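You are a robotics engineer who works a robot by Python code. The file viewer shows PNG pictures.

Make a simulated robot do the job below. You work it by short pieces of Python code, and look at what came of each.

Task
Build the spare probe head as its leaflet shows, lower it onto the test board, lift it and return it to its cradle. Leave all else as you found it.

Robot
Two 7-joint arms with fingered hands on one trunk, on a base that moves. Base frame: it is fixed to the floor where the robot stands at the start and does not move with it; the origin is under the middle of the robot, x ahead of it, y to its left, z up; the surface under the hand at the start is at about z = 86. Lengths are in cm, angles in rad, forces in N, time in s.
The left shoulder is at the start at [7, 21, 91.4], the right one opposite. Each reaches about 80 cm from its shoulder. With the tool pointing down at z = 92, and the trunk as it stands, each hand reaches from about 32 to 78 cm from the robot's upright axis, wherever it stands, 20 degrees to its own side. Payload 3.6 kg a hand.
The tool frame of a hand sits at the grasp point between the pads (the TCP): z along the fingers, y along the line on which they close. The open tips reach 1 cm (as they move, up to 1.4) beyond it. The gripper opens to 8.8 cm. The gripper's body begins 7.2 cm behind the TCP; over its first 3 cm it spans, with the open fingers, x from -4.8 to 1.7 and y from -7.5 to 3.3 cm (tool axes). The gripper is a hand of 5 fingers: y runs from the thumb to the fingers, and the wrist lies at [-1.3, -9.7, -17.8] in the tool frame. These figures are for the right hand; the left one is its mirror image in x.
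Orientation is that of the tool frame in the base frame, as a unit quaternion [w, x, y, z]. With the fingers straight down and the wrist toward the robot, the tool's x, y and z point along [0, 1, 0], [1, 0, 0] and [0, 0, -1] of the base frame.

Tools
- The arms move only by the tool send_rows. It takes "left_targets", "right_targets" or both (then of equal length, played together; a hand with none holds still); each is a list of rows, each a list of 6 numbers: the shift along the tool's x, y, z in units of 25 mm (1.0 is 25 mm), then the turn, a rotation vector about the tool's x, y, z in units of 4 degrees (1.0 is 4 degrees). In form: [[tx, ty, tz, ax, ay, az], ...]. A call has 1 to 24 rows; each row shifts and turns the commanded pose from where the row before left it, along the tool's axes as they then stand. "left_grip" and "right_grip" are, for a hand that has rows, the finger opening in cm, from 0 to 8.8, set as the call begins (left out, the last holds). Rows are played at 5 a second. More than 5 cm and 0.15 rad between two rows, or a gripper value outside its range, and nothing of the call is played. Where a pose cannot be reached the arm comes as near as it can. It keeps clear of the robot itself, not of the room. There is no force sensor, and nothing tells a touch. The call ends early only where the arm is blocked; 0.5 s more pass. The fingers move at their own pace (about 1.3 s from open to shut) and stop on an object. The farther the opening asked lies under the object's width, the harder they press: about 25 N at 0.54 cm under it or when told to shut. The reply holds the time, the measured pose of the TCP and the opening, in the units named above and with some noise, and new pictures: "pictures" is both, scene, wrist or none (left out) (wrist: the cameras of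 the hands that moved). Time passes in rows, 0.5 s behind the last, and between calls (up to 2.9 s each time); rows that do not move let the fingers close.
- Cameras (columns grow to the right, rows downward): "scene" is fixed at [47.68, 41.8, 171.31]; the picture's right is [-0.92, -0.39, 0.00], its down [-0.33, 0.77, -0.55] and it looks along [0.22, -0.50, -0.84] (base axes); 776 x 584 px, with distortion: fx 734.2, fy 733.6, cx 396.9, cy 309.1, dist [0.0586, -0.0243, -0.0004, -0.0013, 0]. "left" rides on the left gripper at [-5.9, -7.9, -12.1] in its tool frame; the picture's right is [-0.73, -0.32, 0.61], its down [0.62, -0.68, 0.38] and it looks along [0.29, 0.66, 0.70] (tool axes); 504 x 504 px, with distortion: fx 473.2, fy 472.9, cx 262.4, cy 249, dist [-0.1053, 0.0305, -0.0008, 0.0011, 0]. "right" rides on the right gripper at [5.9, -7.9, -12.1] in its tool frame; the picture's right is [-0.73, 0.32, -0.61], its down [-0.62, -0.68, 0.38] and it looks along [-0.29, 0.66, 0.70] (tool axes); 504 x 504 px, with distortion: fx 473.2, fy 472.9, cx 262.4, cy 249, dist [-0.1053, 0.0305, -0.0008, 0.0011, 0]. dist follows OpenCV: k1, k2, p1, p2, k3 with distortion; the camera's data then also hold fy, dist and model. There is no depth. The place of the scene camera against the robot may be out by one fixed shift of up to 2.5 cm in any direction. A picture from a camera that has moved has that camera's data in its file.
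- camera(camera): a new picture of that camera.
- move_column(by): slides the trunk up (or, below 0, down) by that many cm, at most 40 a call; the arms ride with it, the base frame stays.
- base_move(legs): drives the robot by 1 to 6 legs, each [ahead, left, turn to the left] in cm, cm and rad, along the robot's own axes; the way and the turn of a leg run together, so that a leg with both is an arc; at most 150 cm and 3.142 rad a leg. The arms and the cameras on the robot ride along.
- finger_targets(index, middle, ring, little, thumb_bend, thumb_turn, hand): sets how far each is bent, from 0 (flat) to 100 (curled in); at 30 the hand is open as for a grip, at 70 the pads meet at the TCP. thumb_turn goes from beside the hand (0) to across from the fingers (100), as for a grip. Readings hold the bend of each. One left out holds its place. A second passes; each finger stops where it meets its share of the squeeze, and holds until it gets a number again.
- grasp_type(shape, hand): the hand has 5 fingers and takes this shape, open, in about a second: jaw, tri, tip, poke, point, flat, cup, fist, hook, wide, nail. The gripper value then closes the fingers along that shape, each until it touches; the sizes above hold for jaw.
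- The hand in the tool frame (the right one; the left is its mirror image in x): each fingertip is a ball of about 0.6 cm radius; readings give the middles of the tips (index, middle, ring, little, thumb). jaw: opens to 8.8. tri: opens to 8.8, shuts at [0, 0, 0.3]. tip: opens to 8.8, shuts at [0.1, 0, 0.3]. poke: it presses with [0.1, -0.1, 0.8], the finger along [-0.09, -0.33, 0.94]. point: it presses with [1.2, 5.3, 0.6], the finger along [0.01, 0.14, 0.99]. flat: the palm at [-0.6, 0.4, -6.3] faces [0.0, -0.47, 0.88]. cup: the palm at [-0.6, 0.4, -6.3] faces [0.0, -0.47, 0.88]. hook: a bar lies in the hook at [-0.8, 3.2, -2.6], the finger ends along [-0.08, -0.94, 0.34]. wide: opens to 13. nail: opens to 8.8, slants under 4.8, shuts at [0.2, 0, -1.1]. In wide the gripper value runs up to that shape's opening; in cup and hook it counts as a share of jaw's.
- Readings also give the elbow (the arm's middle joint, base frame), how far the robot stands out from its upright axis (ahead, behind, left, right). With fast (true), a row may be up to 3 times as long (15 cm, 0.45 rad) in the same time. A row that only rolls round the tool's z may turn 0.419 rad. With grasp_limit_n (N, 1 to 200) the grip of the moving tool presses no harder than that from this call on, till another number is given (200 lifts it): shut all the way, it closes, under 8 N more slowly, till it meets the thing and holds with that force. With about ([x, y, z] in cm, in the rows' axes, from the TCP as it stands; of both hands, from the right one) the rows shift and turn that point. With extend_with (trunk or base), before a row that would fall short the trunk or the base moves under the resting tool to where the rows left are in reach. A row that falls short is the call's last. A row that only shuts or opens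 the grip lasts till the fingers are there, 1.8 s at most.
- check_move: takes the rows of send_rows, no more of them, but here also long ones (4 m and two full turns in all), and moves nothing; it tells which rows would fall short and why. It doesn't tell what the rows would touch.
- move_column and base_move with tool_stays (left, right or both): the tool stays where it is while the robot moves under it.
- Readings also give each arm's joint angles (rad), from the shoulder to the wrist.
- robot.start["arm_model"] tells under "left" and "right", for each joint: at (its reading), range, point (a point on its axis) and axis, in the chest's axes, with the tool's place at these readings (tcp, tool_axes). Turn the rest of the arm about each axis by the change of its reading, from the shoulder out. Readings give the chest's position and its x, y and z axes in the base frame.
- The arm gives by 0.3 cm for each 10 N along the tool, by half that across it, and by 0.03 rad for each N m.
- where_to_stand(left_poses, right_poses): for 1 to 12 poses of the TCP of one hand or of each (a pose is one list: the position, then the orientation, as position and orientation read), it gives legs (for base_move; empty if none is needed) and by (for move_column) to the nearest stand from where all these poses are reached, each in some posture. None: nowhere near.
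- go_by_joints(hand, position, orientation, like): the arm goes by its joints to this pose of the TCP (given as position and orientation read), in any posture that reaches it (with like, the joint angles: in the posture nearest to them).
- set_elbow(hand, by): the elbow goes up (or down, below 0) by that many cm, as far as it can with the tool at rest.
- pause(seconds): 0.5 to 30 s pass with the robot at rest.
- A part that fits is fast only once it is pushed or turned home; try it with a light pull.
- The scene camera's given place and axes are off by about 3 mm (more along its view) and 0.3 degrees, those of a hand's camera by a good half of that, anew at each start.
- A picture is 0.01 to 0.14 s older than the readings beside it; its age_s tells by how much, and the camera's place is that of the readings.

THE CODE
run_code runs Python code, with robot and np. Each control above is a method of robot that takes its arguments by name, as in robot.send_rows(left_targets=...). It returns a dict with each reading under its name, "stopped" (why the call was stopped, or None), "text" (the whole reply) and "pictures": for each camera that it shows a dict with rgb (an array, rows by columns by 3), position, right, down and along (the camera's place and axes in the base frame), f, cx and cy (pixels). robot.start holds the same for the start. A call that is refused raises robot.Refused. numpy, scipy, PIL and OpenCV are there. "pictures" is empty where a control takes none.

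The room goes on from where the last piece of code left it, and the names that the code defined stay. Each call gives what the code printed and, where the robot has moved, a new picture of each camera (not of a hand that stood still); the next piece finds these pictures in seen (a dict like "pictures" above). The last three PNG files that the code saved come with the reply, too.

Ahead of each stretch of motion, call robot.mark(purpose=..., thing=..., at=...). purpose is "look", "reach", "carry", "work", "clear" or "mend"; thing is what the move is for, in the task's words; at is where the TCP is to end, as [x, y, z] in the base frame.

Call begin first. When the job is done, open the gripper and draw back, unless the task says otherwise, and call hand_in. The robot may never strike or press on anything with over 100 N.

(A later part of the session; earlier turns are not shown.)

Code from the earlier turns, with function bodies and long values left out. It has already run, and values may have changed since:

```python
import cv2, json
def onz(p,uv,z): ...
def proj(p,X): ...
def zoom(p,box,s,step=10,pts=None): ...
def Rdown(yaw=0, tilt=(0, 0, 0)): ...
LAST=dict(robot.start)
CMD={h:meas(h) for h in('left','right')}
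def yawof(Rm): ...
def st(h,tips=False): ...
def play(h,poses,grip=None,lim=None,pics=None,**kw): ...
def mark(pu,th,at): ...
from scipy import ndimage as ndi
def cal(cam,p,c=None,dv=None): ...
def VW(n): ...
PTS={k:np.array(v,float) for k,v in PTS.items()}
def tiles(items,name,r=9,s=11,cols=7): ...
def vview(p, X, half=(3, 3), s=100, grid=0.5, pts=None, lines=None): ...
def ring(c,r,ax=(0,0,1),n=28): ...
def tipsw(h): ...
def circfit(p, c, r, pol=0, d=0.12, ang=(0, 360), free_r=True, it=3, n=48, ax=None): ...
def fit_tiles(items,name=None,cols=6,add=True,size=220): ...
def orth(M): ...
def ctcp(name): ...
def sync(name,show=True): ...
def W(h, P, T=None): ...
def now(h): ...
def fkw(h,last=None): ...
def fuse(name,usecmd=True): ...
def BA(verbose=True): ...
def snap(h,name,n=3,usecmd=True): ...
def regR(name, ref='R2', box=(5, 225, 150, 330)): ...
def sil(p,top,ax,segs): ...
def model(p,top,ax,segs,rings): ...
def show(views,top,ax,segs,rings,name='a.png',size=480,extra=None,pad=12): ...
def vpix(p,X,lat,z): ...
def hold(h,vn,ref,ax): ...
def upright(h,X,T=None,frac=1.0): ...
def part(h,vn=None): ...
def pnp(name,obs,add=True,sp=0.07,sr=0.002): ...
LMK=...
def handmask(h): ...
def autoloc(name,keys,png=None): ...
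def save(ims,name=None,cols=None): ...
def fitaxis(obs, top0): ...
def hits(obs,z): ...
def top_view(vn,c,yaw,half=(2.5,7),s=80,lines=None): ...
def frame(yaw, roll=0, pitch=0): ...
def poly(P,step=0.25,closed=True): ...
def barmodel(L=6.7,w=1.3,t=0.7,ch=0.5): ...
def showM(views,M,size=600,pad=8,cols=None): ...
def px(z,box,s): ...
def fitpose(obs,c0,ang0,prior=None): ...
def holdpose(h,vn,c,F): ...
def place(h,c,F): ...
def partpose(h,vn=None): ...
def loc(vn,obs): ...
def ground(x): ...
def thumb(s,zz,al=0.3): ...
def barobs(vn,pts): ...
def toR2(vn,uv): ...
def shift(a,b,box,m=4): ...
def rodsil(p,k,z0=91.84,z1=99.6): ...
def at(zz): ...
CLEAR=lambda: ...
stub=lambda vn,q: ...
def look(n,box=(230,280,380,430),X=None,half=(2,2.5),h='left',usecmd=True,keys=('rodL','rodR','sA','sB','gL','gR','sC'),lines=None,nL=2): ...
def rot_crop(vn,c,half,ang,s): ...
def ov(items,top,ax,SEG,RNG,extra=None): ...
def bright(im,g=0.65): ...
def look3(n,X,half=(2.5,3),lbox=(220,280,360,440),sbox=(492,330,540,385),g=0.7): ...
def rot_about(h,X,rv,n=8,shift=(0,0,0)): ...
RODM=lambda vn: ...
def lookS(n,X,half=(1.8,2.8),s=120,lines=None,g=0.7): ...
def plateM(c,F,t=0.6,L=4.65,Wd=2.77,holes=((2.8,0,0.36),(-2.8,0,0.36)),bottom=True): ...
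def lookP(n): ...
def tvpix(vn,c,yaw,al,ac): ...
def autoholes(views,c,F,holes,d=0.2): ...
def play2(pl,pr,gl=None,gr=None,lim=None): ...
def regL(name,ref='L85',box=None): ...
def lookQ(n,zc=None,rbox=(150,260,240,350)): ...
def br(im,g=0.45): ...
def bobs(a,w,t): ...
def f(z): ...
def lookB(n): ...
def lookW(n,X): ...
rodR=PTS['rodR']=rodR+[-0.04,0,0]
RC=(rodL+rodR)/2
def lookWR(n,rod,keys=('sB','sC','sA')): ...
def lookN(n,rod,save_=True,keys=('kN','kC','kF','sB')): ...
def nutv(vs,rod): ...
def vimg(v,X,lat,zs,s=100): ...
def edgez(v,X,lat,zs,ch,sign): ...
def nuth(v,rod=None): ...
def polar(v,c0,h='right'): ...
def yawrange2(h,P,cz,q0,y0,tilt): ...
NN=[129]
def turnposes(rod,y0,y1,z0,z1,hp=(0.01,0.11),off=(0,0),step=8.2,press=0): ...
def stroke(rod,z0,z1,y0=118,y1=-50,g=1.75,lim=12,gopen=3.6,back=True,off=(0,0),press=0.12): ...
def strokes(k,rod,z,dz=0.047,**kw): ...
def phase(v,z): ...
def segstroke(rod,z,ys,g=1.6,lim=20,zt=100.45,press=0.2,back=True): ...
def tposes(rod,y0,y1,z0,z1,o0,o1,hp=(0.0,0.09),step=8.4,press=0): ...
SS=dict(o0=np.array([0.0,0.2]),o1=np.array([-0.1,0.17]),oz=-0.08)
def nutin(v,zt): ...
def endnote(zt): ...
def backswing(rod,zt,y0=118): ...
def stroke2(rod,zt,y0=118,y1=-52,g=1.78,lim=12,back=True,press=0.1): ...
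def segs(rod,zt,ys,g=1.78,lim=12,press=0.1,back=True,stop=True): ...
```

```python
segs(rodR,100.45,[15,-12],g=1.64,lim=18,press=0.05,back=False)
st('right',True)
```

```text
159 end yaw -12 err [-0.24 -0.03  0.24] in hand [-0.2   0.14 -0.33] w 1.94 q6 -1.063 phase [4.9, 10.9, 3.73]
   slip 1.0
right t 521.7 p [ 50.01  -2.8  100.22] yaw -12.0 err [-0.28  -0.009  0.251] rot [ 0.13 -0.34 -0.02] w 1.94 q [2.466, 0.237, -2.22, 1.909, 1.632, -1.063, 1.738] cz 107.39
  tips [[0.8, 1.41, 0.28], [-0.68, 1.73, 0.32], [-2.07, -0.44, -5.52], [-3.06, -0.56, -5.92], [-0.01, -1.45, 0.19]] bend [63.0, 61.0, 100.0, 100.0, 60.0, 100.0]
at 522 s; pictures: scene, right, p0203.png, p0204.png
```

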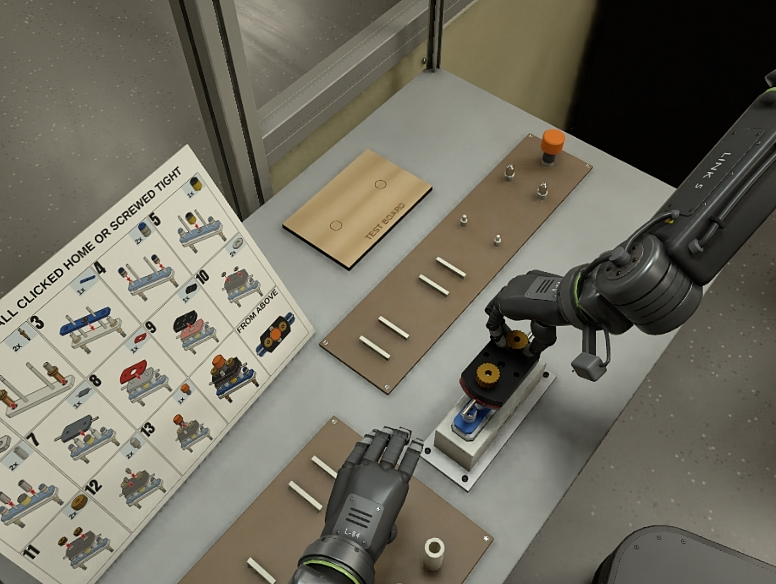

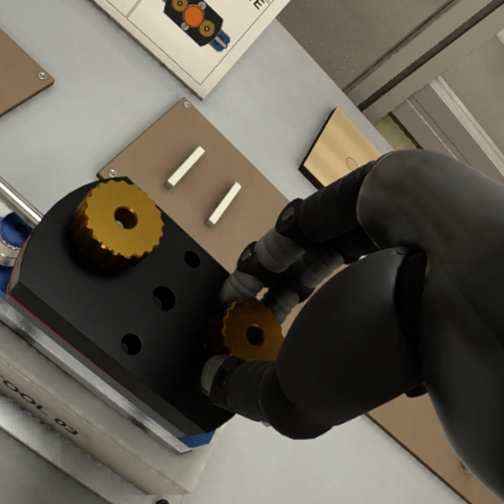

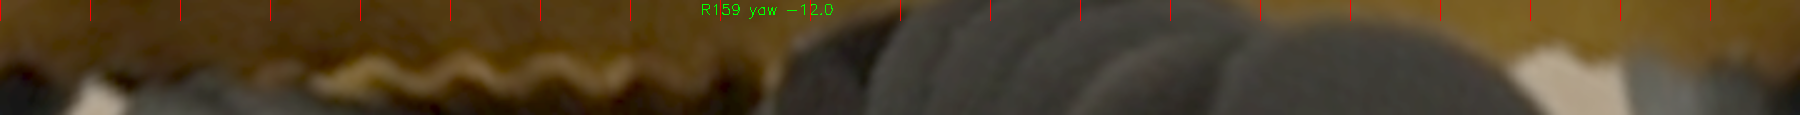

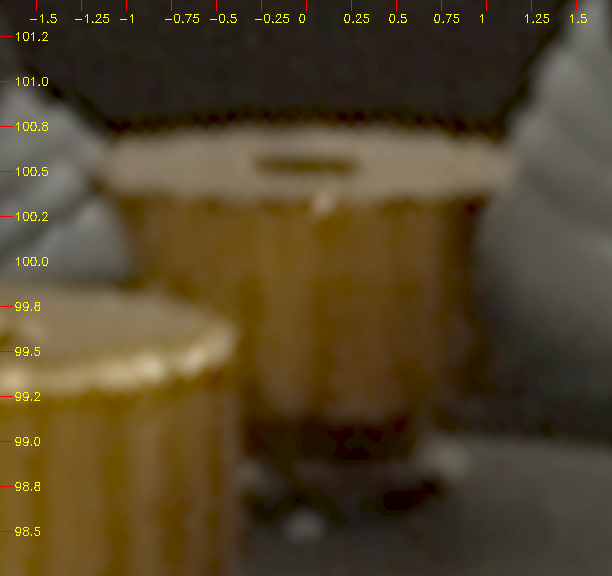

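```python
def headpose(v):
    p=VW(v); out={}
    for k in ('kN','kC','kF'):
        r0,kw=LMK[k]; c,r=circfit(p,PTS[k],r0,d=0.35); c,r=circfit(p,c,r0,d=0.1); out[k]=c; 
    d=out['kF']-out['kN']; print(v,{k:(c-PTS[k]).round(2)[:2] for k,c in out.items()},'yaw %.1f'%np.degrees(np.arctan2(d[1],d[0])))
    return out
for v in ['Rx','R158','R159']: headpose(v)
save([br(vview(VW(v),np.r_[RC[:2],95],(5,7),60,0.5),0.6) for v in ['Lx','L158','L159']])
```

```text
Rx {'kN': array([ 0.02, -0.01]), 'kC': array([-0.02,  0.01]), 'kF': array([-0.05,  0.02])} yaw -15.3
R158 {'kN': array([ 0.12, -0.15]), 'kC': array([ 0.08, -0.15]), 'kF': array([ 0.04, -0.14])} yaw -15.8
R159 {'kN': array([ 0.08, -0.22]), 'kC': array([ 0.05, -0.23]), 'kF': array([ 0.02, -0.24])} yaw -16.0
at 522 s; pictures: p0205.png
```

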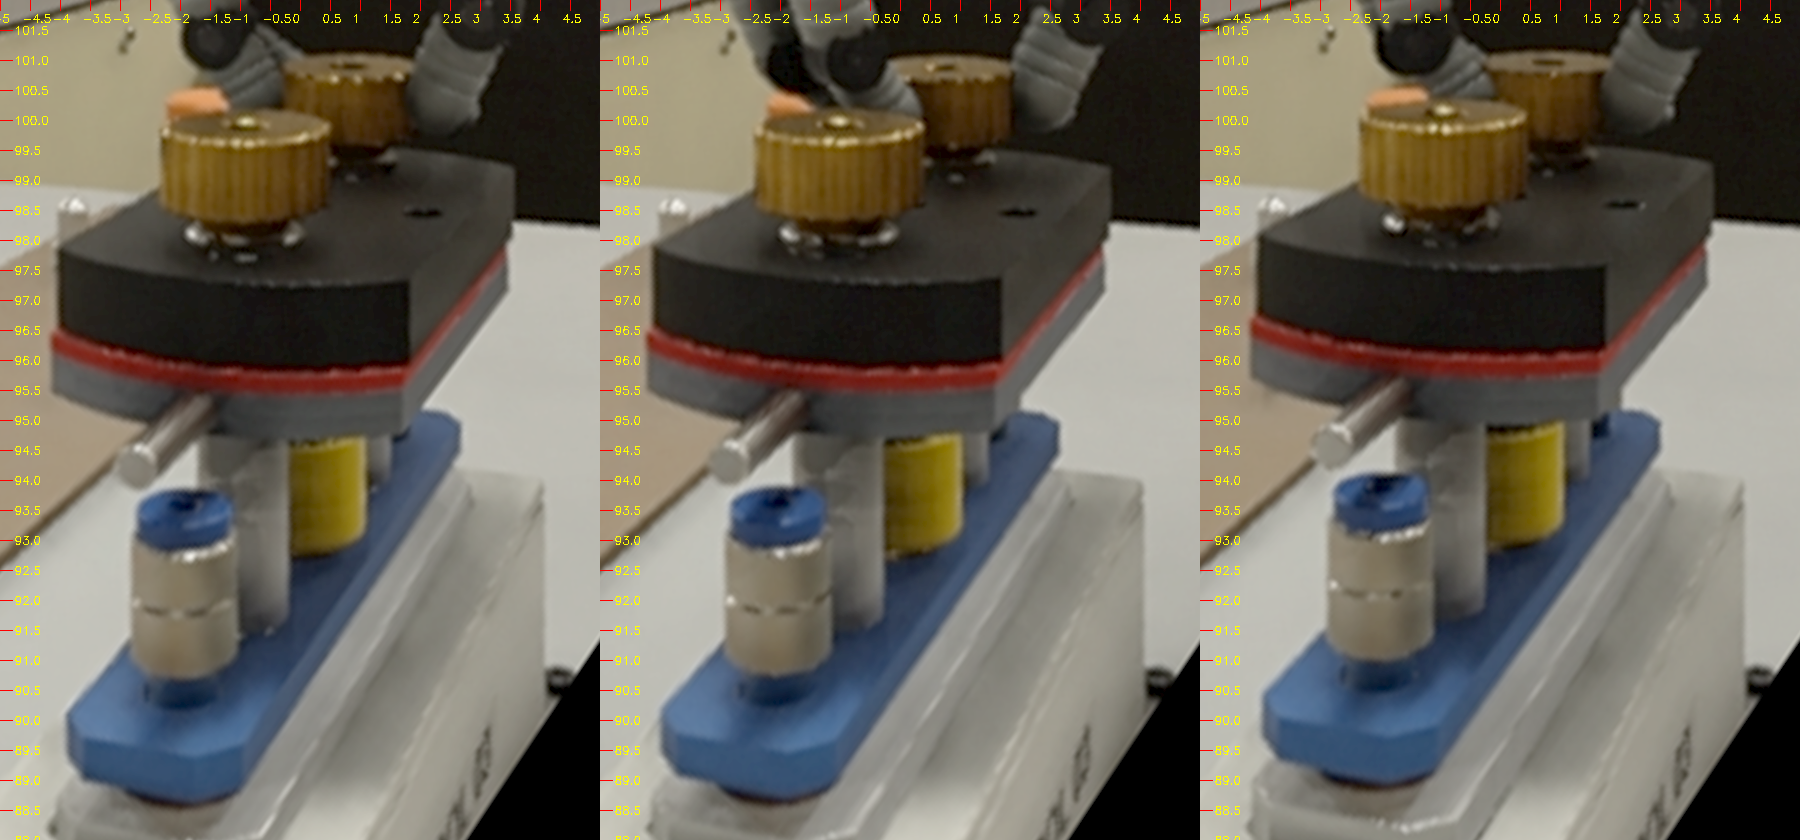

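```python
HP=np.array([-0.17,0.14])
def tighten(rod,zt,ys,g=1.64,lim=18,press=0.1,back=True,thr=4.5,pre=None):
    vs=[]; o=lambda y: SS['o0']+(SS['o1']-SS['o0'])*min(1,(118-y)/170*1.6)
    z=zt-0.3-SS['oz']
    if back:
        ya=yawof(CMD['right'][1])
        play('right',(pre if pre is not None else [CMD['right']]+tposes(rod,ya,ys[0],z,z,SS['o1'],o(ys[0]),hp=HP,step=14)),grip=3.4,fast=True)
        n=NN[0]; snap('right',f'Ro{n}',2); ih,rr,T=nutin(f'Ro{n}',zt); d=(T@np.r_[ih[:2]-HP,0])[:2]
        print('  open: in hand',ih.round(2),'r %.2f'%rr,'phase',[float(x) for x in phase(f'Ro{n}',zt)])
        if abs(rr-0.35)<0.07 and np.linalg.norm(d)<0.45: SS['o0']=SS['o0']-0.8*d
        ph0=phase(f'Ro{n}',zt)[0]
    else: ph0=phase(f'R{NN[0]-1}',zt)[0]
    for i in range(len(ys)-1):
        first=(i==0 and back); T=Rdown(ys[0]); P0=np.r_[rod[:2],z]-T@np.r_[HP,0]-np.r_[o(ys[0]),0]
        if first: play('right',[(P0,T)]*4+tposes(rod,ys[0],ys[1],z,z,o(ys[0]),o(ys[1]),hp=HP,press=press),grip=g,lim=lim)
        else: play('right',tposes(rod,ys[i],ys[i+1],z-press,z-press,o(ys[i]),o(ys[i+1]),hp=HP),grip=g if (i==0 and g!=SS.get('g')) else None,lim=lim if i==0 else None)
        SS['g']=g
        n,e,ih=endnote(zt); vs.append(f'R{n}'); ph=phase(f'R{n}',zt)[0]; sl=(ph-ph0+3)%18-3; ph0=ph; print('   slip %.1f'%sl)
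        if np.linalg.norm(ih[:2]-HP)>0.3 or ((i>0 or not back) and abs(sl)>thr): break
    save([polar(v,np.r_[rod[:2],zt]) for v in ([f'Ro{int(vs[0][1:])}'] if back else [])+vs],cols=1)
    save([br(vview(VW('L'+v[1:]),np.r_[RC[:2],96],(4,5.5),55,0.5),0.6) for v in vs[-4:]])
tighten(rodR,100.45,[110,83,56,29,2])
st('right',True)
```

```text
open: in hand [-0.21 -0.06 -0.35] r 0.33 phase [8.4, 10.3, 2.12]
160 end yaw 83 err [-0.36 -0.1   0.34] in hand [ 0.2  -0.14 -0.41] w 1.87 q6 -0.997 phase [9.1, 2.2, 0.29]
   slip 0.7
right t 527.6 p [ 49.81  -3.04 100.21] yaw 83.1 err [-0.325 -0.084  0.391] rot [0.02 0.34 0.12] w 1.87 q [1.963, 0.607, -1.772, 1.658, 2.199, -0.997, -0.524] cz 107.25
  tips [[0.76, 1.0, 0.38], [-0.85, 1.7, 0.28], [-2.13, -0.53, -5.34], [-3.16, -0.56, -5.84], [-0.12, -1.68, 0.25]] bend [67.0, 60.0, 100.0, 100.0, 61.0, 100.0]
at 528 s; pictures: scene, right, p0206.png, p0207.png
```

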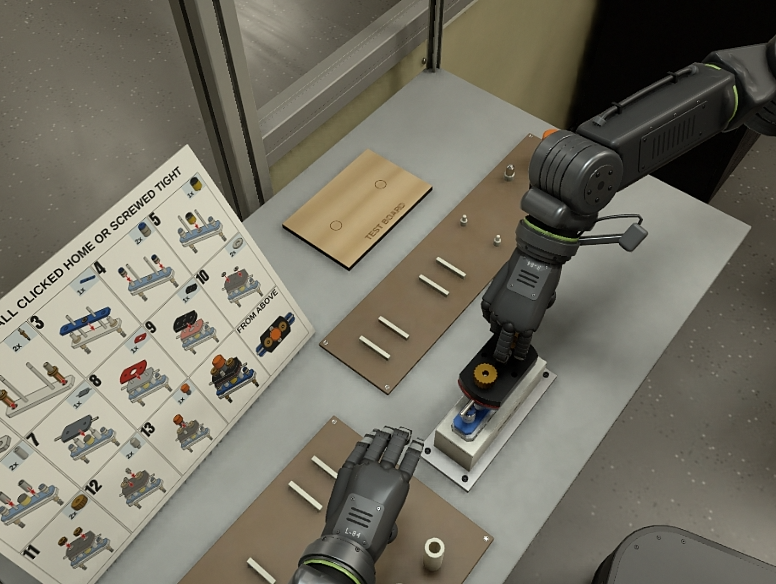

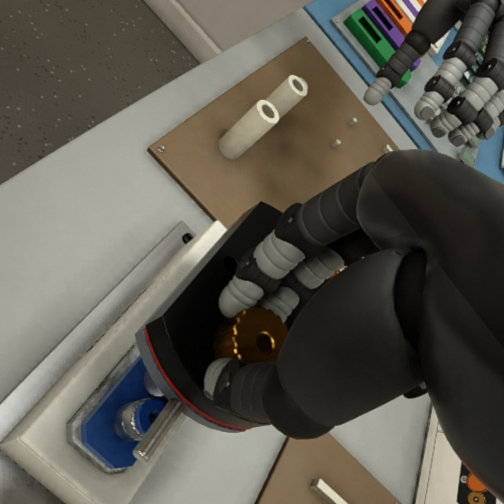

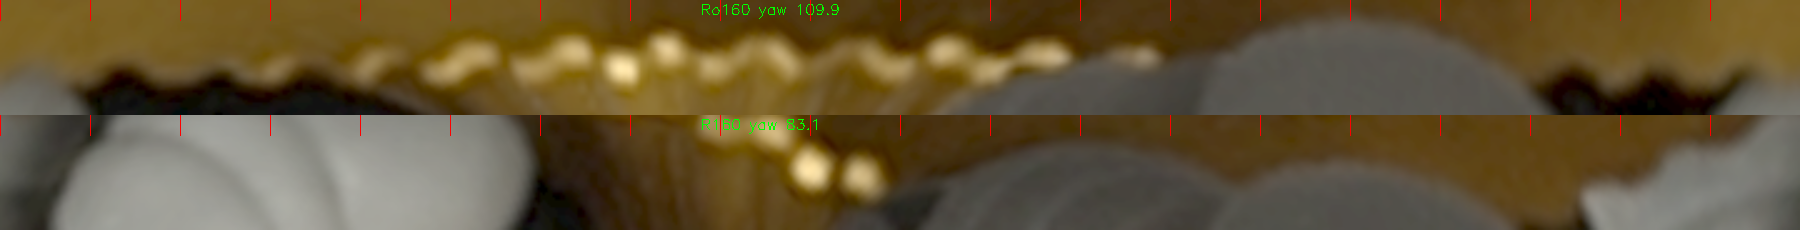

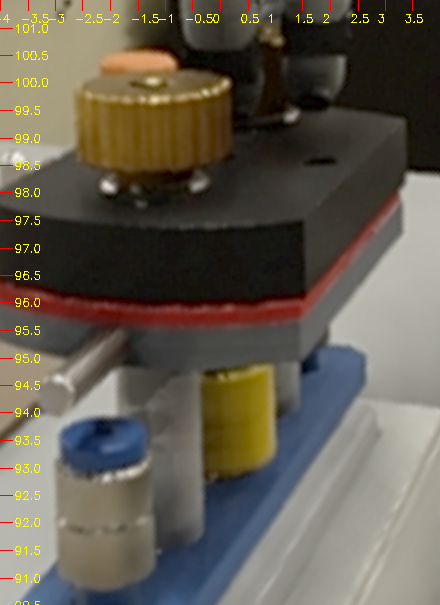

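```python
def phase2(v,z,uv=None,th0=-62,th1=52):
    p=VW(v); P,T=ctcp(v)
    if uv is None:
        best=None
        for dx in (-0.7,-0.35,0,0.35):
            c0=P+T@np.array([dx,0.1,0]); c0[2]=z; c,r=circfit(p,c0,0.35,d=0.2); c,r=circfit(p,c,0.35,d=0.1)
            inn=cv2.remap(p['rgb'].astype(np.float32),*[a[None].astype(np.float32) for a in proj(p,ring(c,0.15,n=12)).T],cv2.INTER_LINEAR)[0,:,0].mean()
            out=cv2.remap(p['rgb'].astype(np.float32),*[a[None].astype(np.float32) for a in proj(p,ring(c,0.55,n=12)).T],cv2.INTER_LINEAR)[0,:,0].mean()
            sc=(out-inn)/(out+inn)-abs(r-0.35)*2
            if best is None or sc>best[0]: best=(sc,c,r)
        _,c,r=best
    else: c,r=circfit(p,onz(p,uv,z),0.35,d=0.12)
    yaw=np.radians(yawof(T)); th=np.radians(np.arange(th0,th1,0.5)); rr=np.linspace(1.08,1.26,7)
    Q=c+np.stack([np.cos(th+yaw)[None]*rr[:,None],np.sin(th+yaw)[None]*rr[:,None],0*rr[:,None]*th[None]],-1)
    uv=proj(p,Q.reshape(-1,3)).astype(np.float32).reshape(len(rr),-1,2); im=cv2.remap(p['rgb'].astype(np.float32),uv[...,0],uv[...,1],cv2.INTER_CUBIC)
    s=((im[...,0]-im[...,2])/(im.sum(-1)+20)).mean(0); s=s-ndi.uniform_filter1d(s,36); a=-(s*np.exp(20j*th)).sum()
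    ph=np.degrees(np.angle(a))/20%18
    return c,r,T.T@(c-P),round(ph,1),round((ph+np.degrees(yaw))%18,1),round(abs(a),2)
snap('right','R160b',4)
ims=[]
for v in ['R159','Ro160','R160','R160b']:
    o=phase2(v,100.47); print(v,o); ims.append(polar(v,o[0]))
save(ims,cols=1)
save([br(zoom(VW(v),(190,270,320,410),6),0.5) for v in ['Ro160','R160b']])
```

```text
R159 (array([ 50.206,  -3.025, 100.47 ]), np.float64(0.35818135704719933), array([-0.19 ,  0.128, -0.345]), np.float64(4.9), np.float64(10.9), np.float64(3.75))
Ro160 (array([ 50.203,  -3.022, 100.47 ]), np.float64(0.33193974512927105), array([-0.204, -0.072, -0.37 ]), np.float64(8.6), np.float64(10.5), np.float64(2.19))
R160 (array([ 50.506,  -3.06 , 100.47 ]), np.float64(0.358644275842662), array([-0.587,  0.056, -0.43 ]), np.float64(2.9), np.float64(14.0), np.float64(3.42))
R160b (array([ 50.51 ,  -3.057, 100.47 ]), np.float64(0.35767545060299827), array([-0.59 ,  0.059, -0.43 ]), np.float64(2.9), np.float64(13.9), np.float64(3.56))
at 528 s; pictures: p0208.png, p0209.png
```

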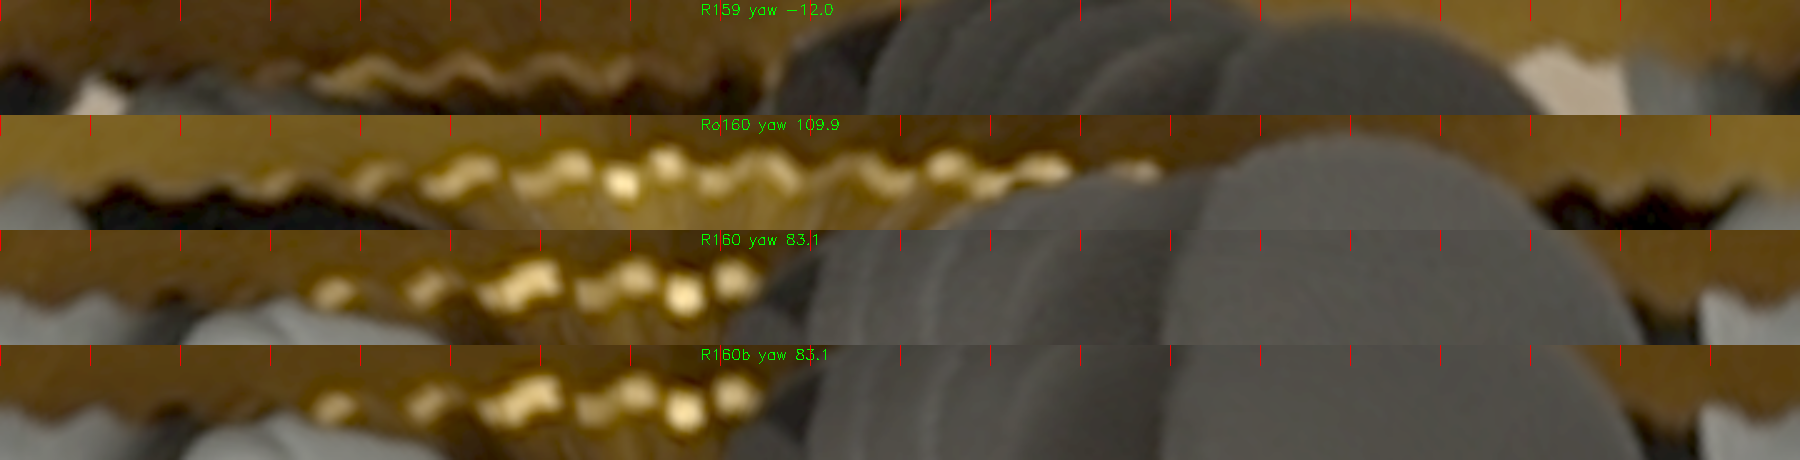

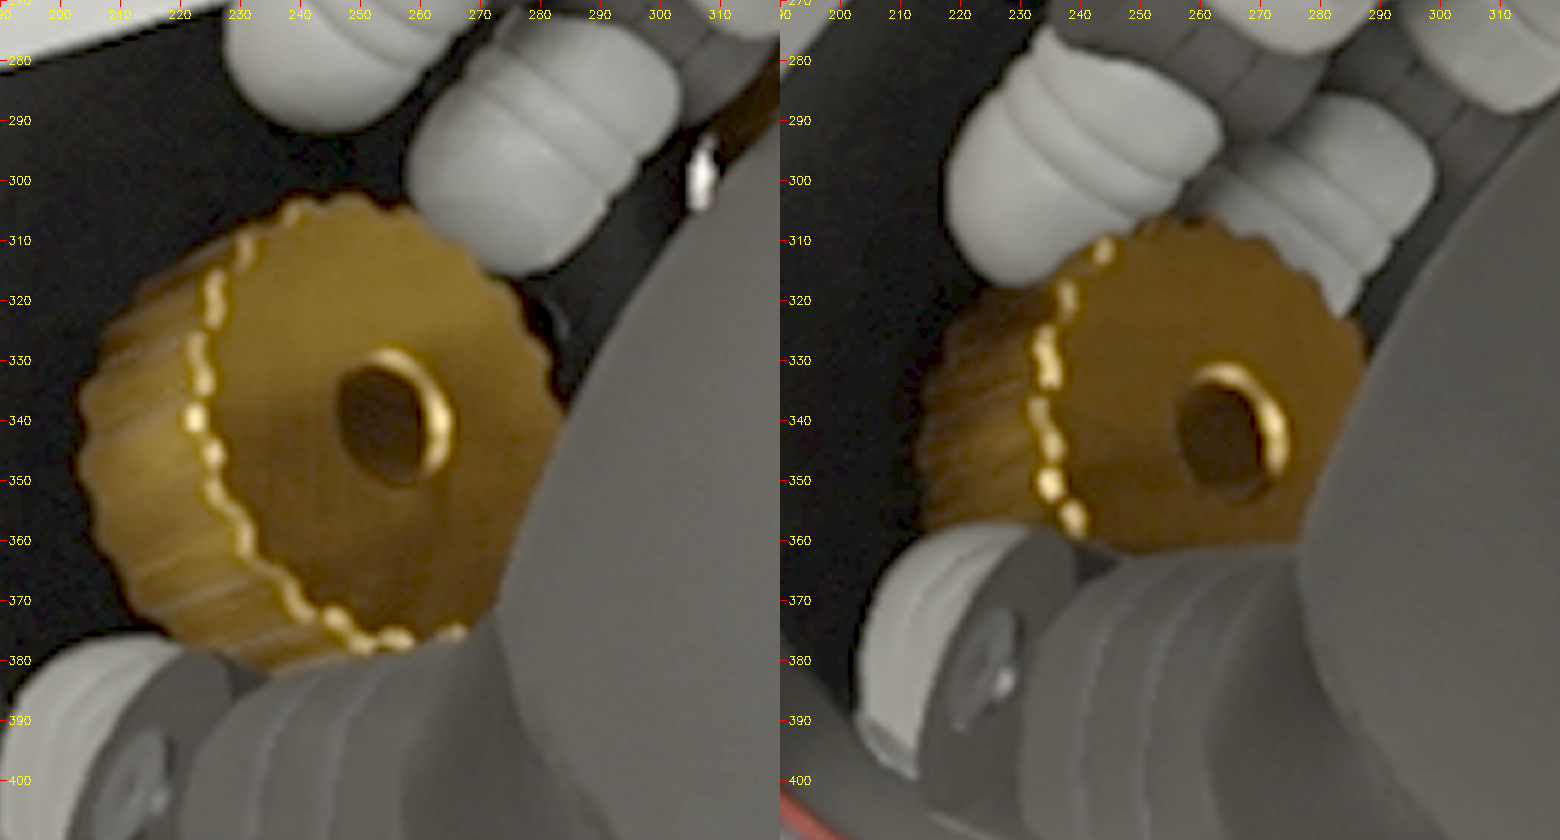

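```python
def nutin(v,zt):
    o=phase2(v,zt); return o[2],o[1],ctcp(v)[1]
def phase(v,z):
    o=phase2(v,z); return o[3],o[4],o[5]
def polar2(v,zt): return polar(v,phase2(v,zt)[0])
P,T=CMD['right']
play('right',[(P+np.array([0.1,0.03,0]),T)]*2,grip=3.2)
snap('right','Ro161',3); snap('left','Lo161',3); regL('Lo161')
o=phase2('Ro161',100.46); print(o); st('right',True)
save([br(vview(VW(v),np.r_[RC[:2],95],(5,7),60,0.5),0.6) for v in ['Lx','L160','Lo161']])
```

```text
shift 0.07 0.77 q 0.93
(array([ 50.182,  -2.927, 100.46 ]), np.float64(0.32655657074877575), array([-0.127,  0.126, -0.44 ]), np.float64(1.6), np.float64(12.6), np.float64(2.98))
right t 528.6 p [ 49.93  -3.04 100.24] yaw 83.1 err [-0.305 -0.114  0.421] rot [-0.21  0.36  0.12] w 3.11 q [1.962, 0.604, -1.772, 1.653, 2.197, -0.998, -0.525] cz 107.25
  tips [[0.76, 2.08, 0.34], [-0.81, 2.23, 0.28], [-2.08, -0.57, -5.13], [-3.11, -0.63, -5.72], [-0.12, -2.2, 0.28]] bend [57.0, 55.0, 100.0, 100.0, 58.0, 100.0]
at 529 s; pictures: scene, right, p0210.png
```

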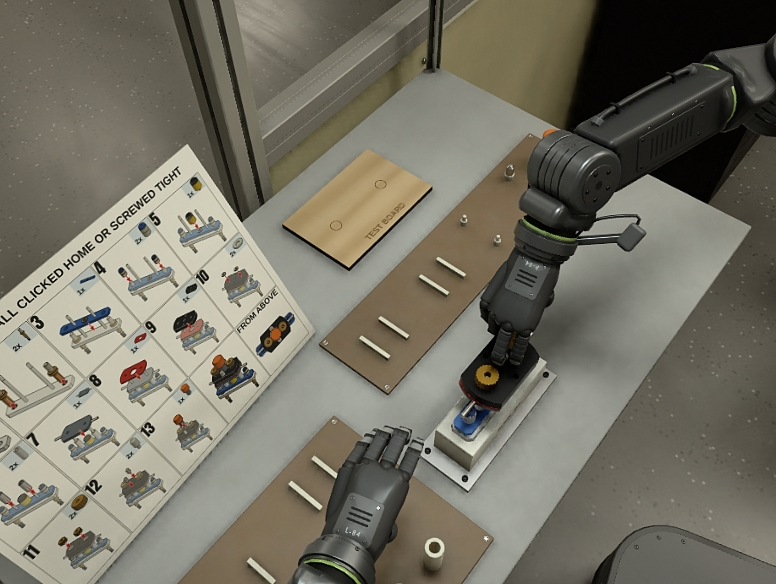

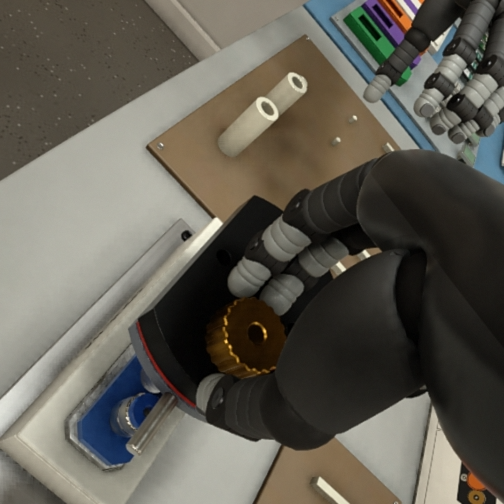

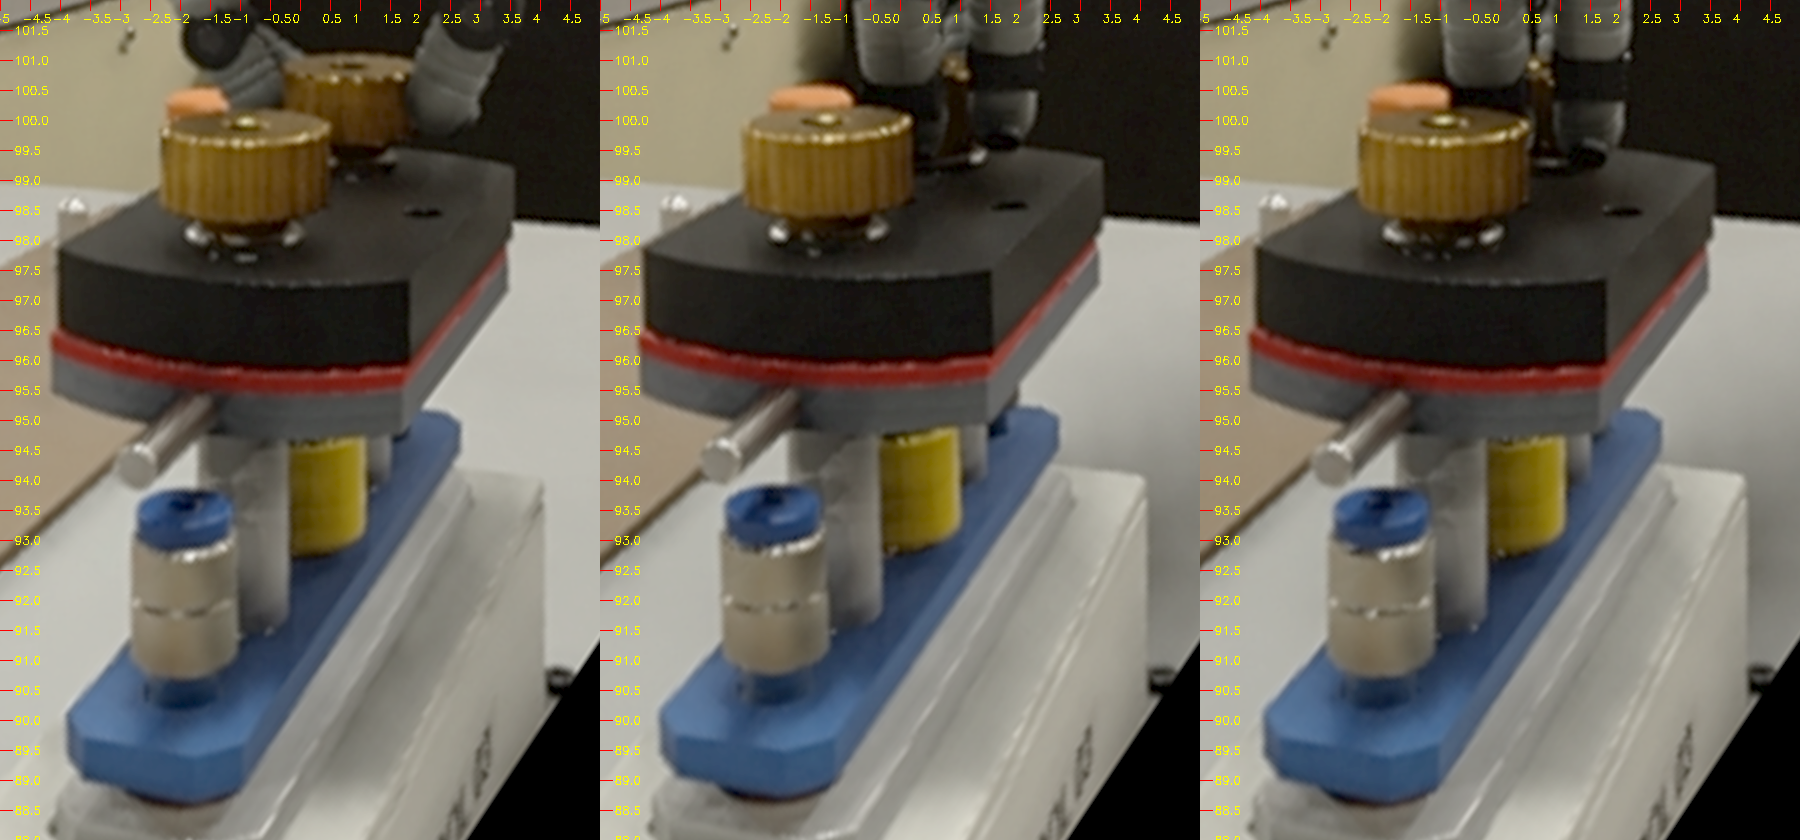

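```python
def turnrel(dy,hp,zt,g=None,lim=None,holdn=0,shift=(0,0,0),press=0,tag=None,step=6.5):
    P,T=CMD['right']; P=P+np.array(shift); c=P+T@np.r_[hp,0]; y0=yawof(T)
    n=int(np.ceil(abs(dy)/step))+1; w=np.ones(n); w[0]=w[-1]=0.5; u=np.cumsum(w)/w.sum()
    ps=[(P,T)]*holdn+[(c-Rdown(y0+dy*t)@np.r_[hp,0]-np.array([0,0,press*t]),Rdown(y0+dy*t)) for t in u]
    play('right',ps,grip=g,lim=lim); n,e,ih=endnote(zt); o=phase2(f'R{n}',zt); print('    nut at',o[0][:2].round(2),'tips',np.array(LAST['right_fingertips'])[[0,1,4],:2].tolist()); return n,o
T=CMD['right'][1]
n,o=turnrel(-13,(0.08,0.13),100.46,g=1.6,lim=20,holdn=4,shift=-T@np.array([0.21,0,0])+[0,0,-0.05])
if abs(o[2][0])<0.3: n,o=turnrel(-13,o[2][:2],100.46)
save([polar2(v,100.46) for v in ['Ro161']+[f'R{k}' for k in range(161,n+1)]],cols=1)
save([br(vview(VW(v),np.r_[RC[:2],95],(5,7),60,0.5),0.6) for v in ['Lo161']+[f'L{k}' for k in range(161,n+1)]])
```

```text
161 end yaw 70 err [-0.49 -0.06  0.37] in hand [-0.08  0.16 -0.44] w 1.9 q6 -0.878 phase [13.3, 11.4, 5.05]
    nut at [50.22 -2.89] tips [[0.7, 1.54], [-0.79, 1.58], [-0.38, -1.56]]
162 end yaw 57 err [-0.31 -0.15  0.19] in hand [ 0.11  0.08 -0.57] w 2.02 q6 -0.771 phase [7.7, 10.8, 5.24]
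    nut at [50.14 -2.91] tips [[0.81, 1.6], [-0.83, 1.53], [-0.01, -1.44]]
at 532 s; pictures: scene, right, p0211.png, p0212.png
```

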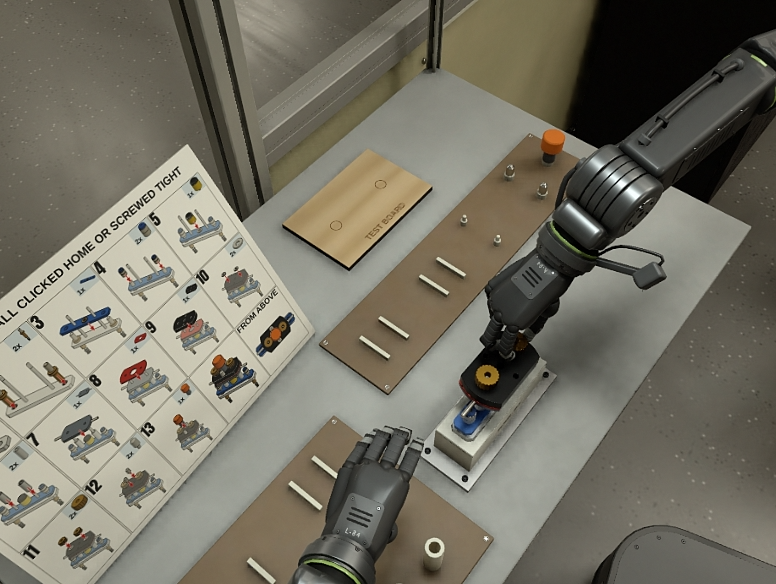

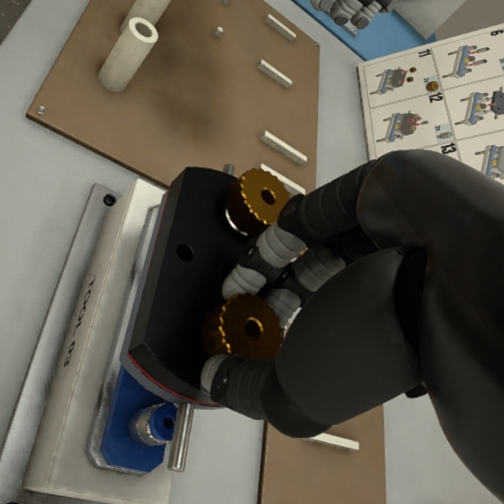

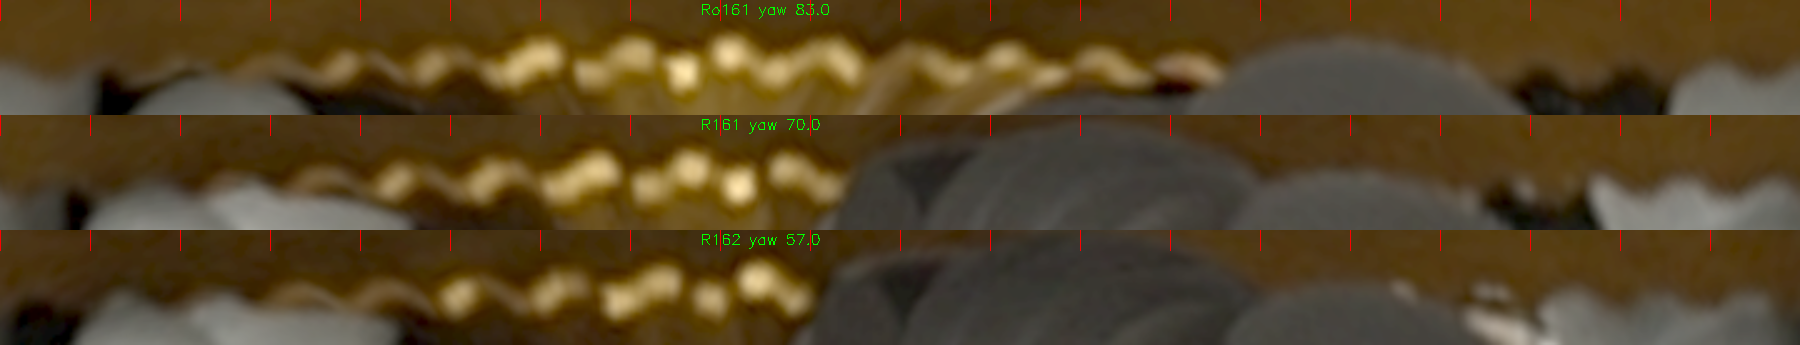

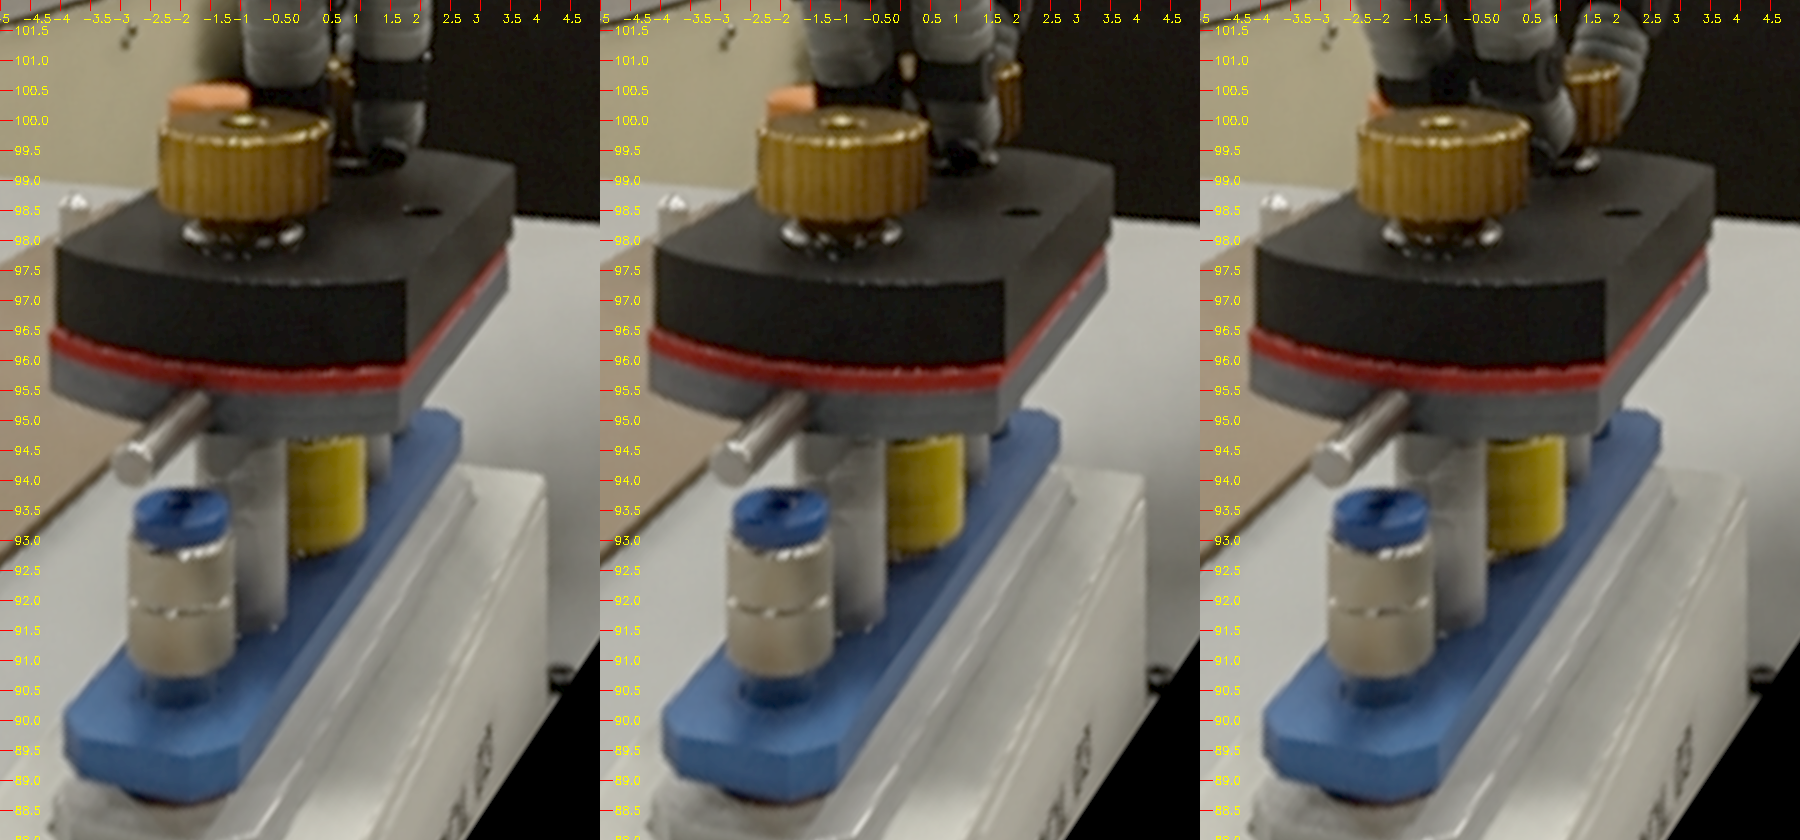

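```python
n,o=turnrel(-13,(0.05,0.1),100.46,g=1.45,lim=26,holdn=1)
save([polar2(v,100.46) for v in ['R162',f'R{n}']],cols=1)
save([br(vview(VW(v),np.r_[RC[:2],95],(5,7),60,0.5),0.6) for v in ['L162',f'L{n}']])
```

```text
163 end yaw 44 err [-0.24 -0.1   0.21] in hand [ 0.12  0.07 -0.56] w 1.8 q6 -0.721 phase [11.8, 1.8, 4.4]
    nut at [50.15 -2.86] tips [[0.8, 1.58], [-0.83, 1.53], [-0.01, -1.44]]
at 533 s; pictures: scene, right, p0213.png, p0214.png
```

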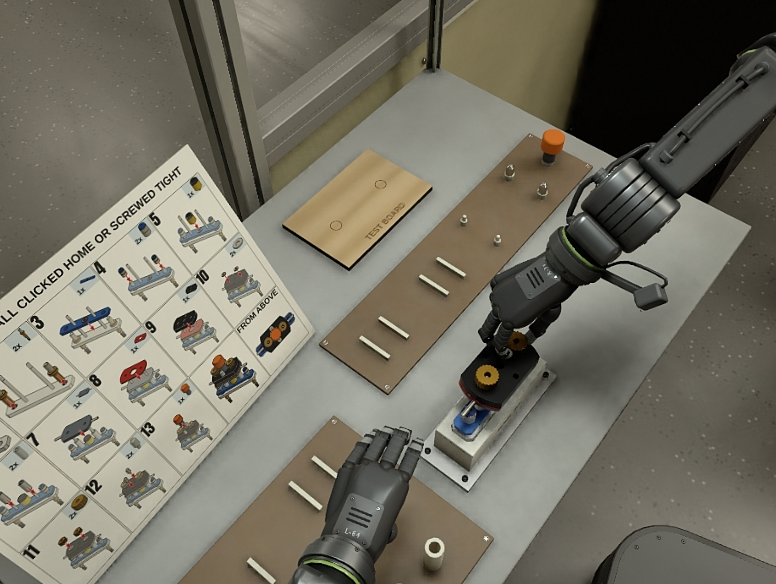

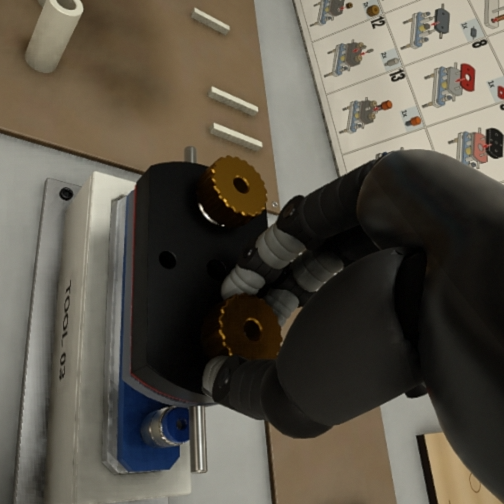

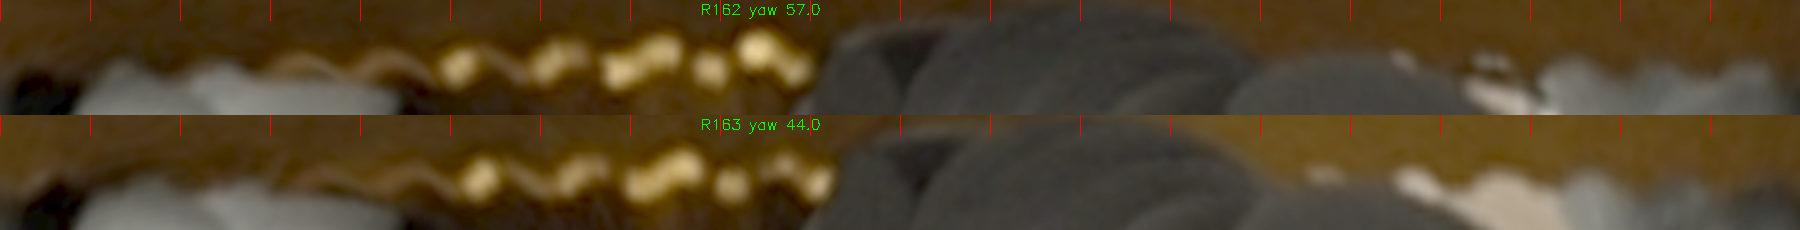

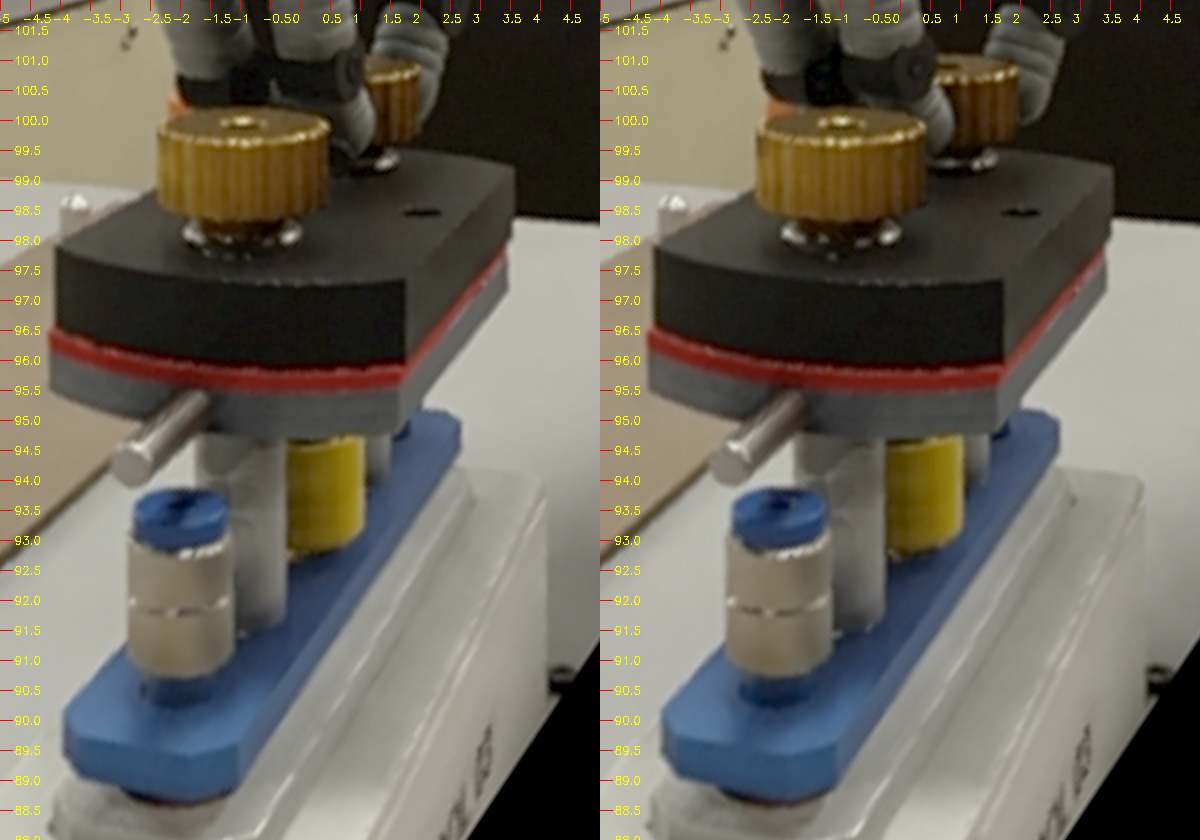

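```python
def steps(zt,ymin=-12,dy=-13,nstall=2,hp=(0.05,0.1)):
    n0=NN[0]-1; wp=phase(f'R{n0}',zt)[0]; stall=0; n=n0
    while yawof(CMD['right'][1])+dy>=ymin:
        n,o=turnrel(dy,hp,zt); sl=(o[3]-wp+2.5)%18-2.5; wp=o[3]; print('    slip %.1f'%sl)
        stall=stall+1 if sl>abs(dy)-3.5 else 0
        if stall>=nstall or abs(o[2][0])>0.36 or abs(o[2][1]-0.1)>0.3: break
    save([polar2(f'R{k}',zt) for k in range(n0,n+1)],cols=1)
    save([br(vview(VW(f'L{k}'),np.r_[RC[:2],96],(4,5.5),55,0.5),0.6) for k in range(max(n0,n-3),n+1)])
steps(100.46)
```

```text
164 end yaw 31 err [-0.27 -0.13  0.21] in hand [ 0.14  0.05 -0.56] w 1.76 q6 -0.75 phase [12.2, 7.1, 3.63]
    nut at [50.12 -2.86] tips [[0.67, 1.59], [-0.83, 1.53], [-0.01, -1.44]]
    slip 0.4
165 end yaw 18 err [-0.32 -0.14  0.34] in hand [ 0.1   0.09 -0.47] w 1.79 q6 -0.812 phase [15.5, 15.6, 2.55]
    nut at [50.16 -2.86] tips [[0.75, 1.5], [-0.73, 1.62], [-0.01, -1.44]]
    slip 3.3
166 end yaw 5 err [-0.27 -0.09  0.33] in hand [ 0.09  0.13 -0.47] w 1.79 q6 -0.899 phase [14.5, 1.5, 3.18]
    nut at [50.23 -2.85] tips [[0.71, 1.65], [-0.66, 1.5], [-0.01, -1.44]]
    slip -1.0
167 end yaw -8 err [-0.31 -0.07  0.32] in hand [ 0.1   0.08 -0.49] w 1.79 q6 -1.016 phase [16.3, 8.5, 4.5]
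    nut at [50.16 -2.82] tips [[0.8, 1.5], [-0.71, 1.54], [-0.07, -1.5]]
    slip 1.8
at 538 s; pictures: scene, right, p0215.png, p0216.png
```

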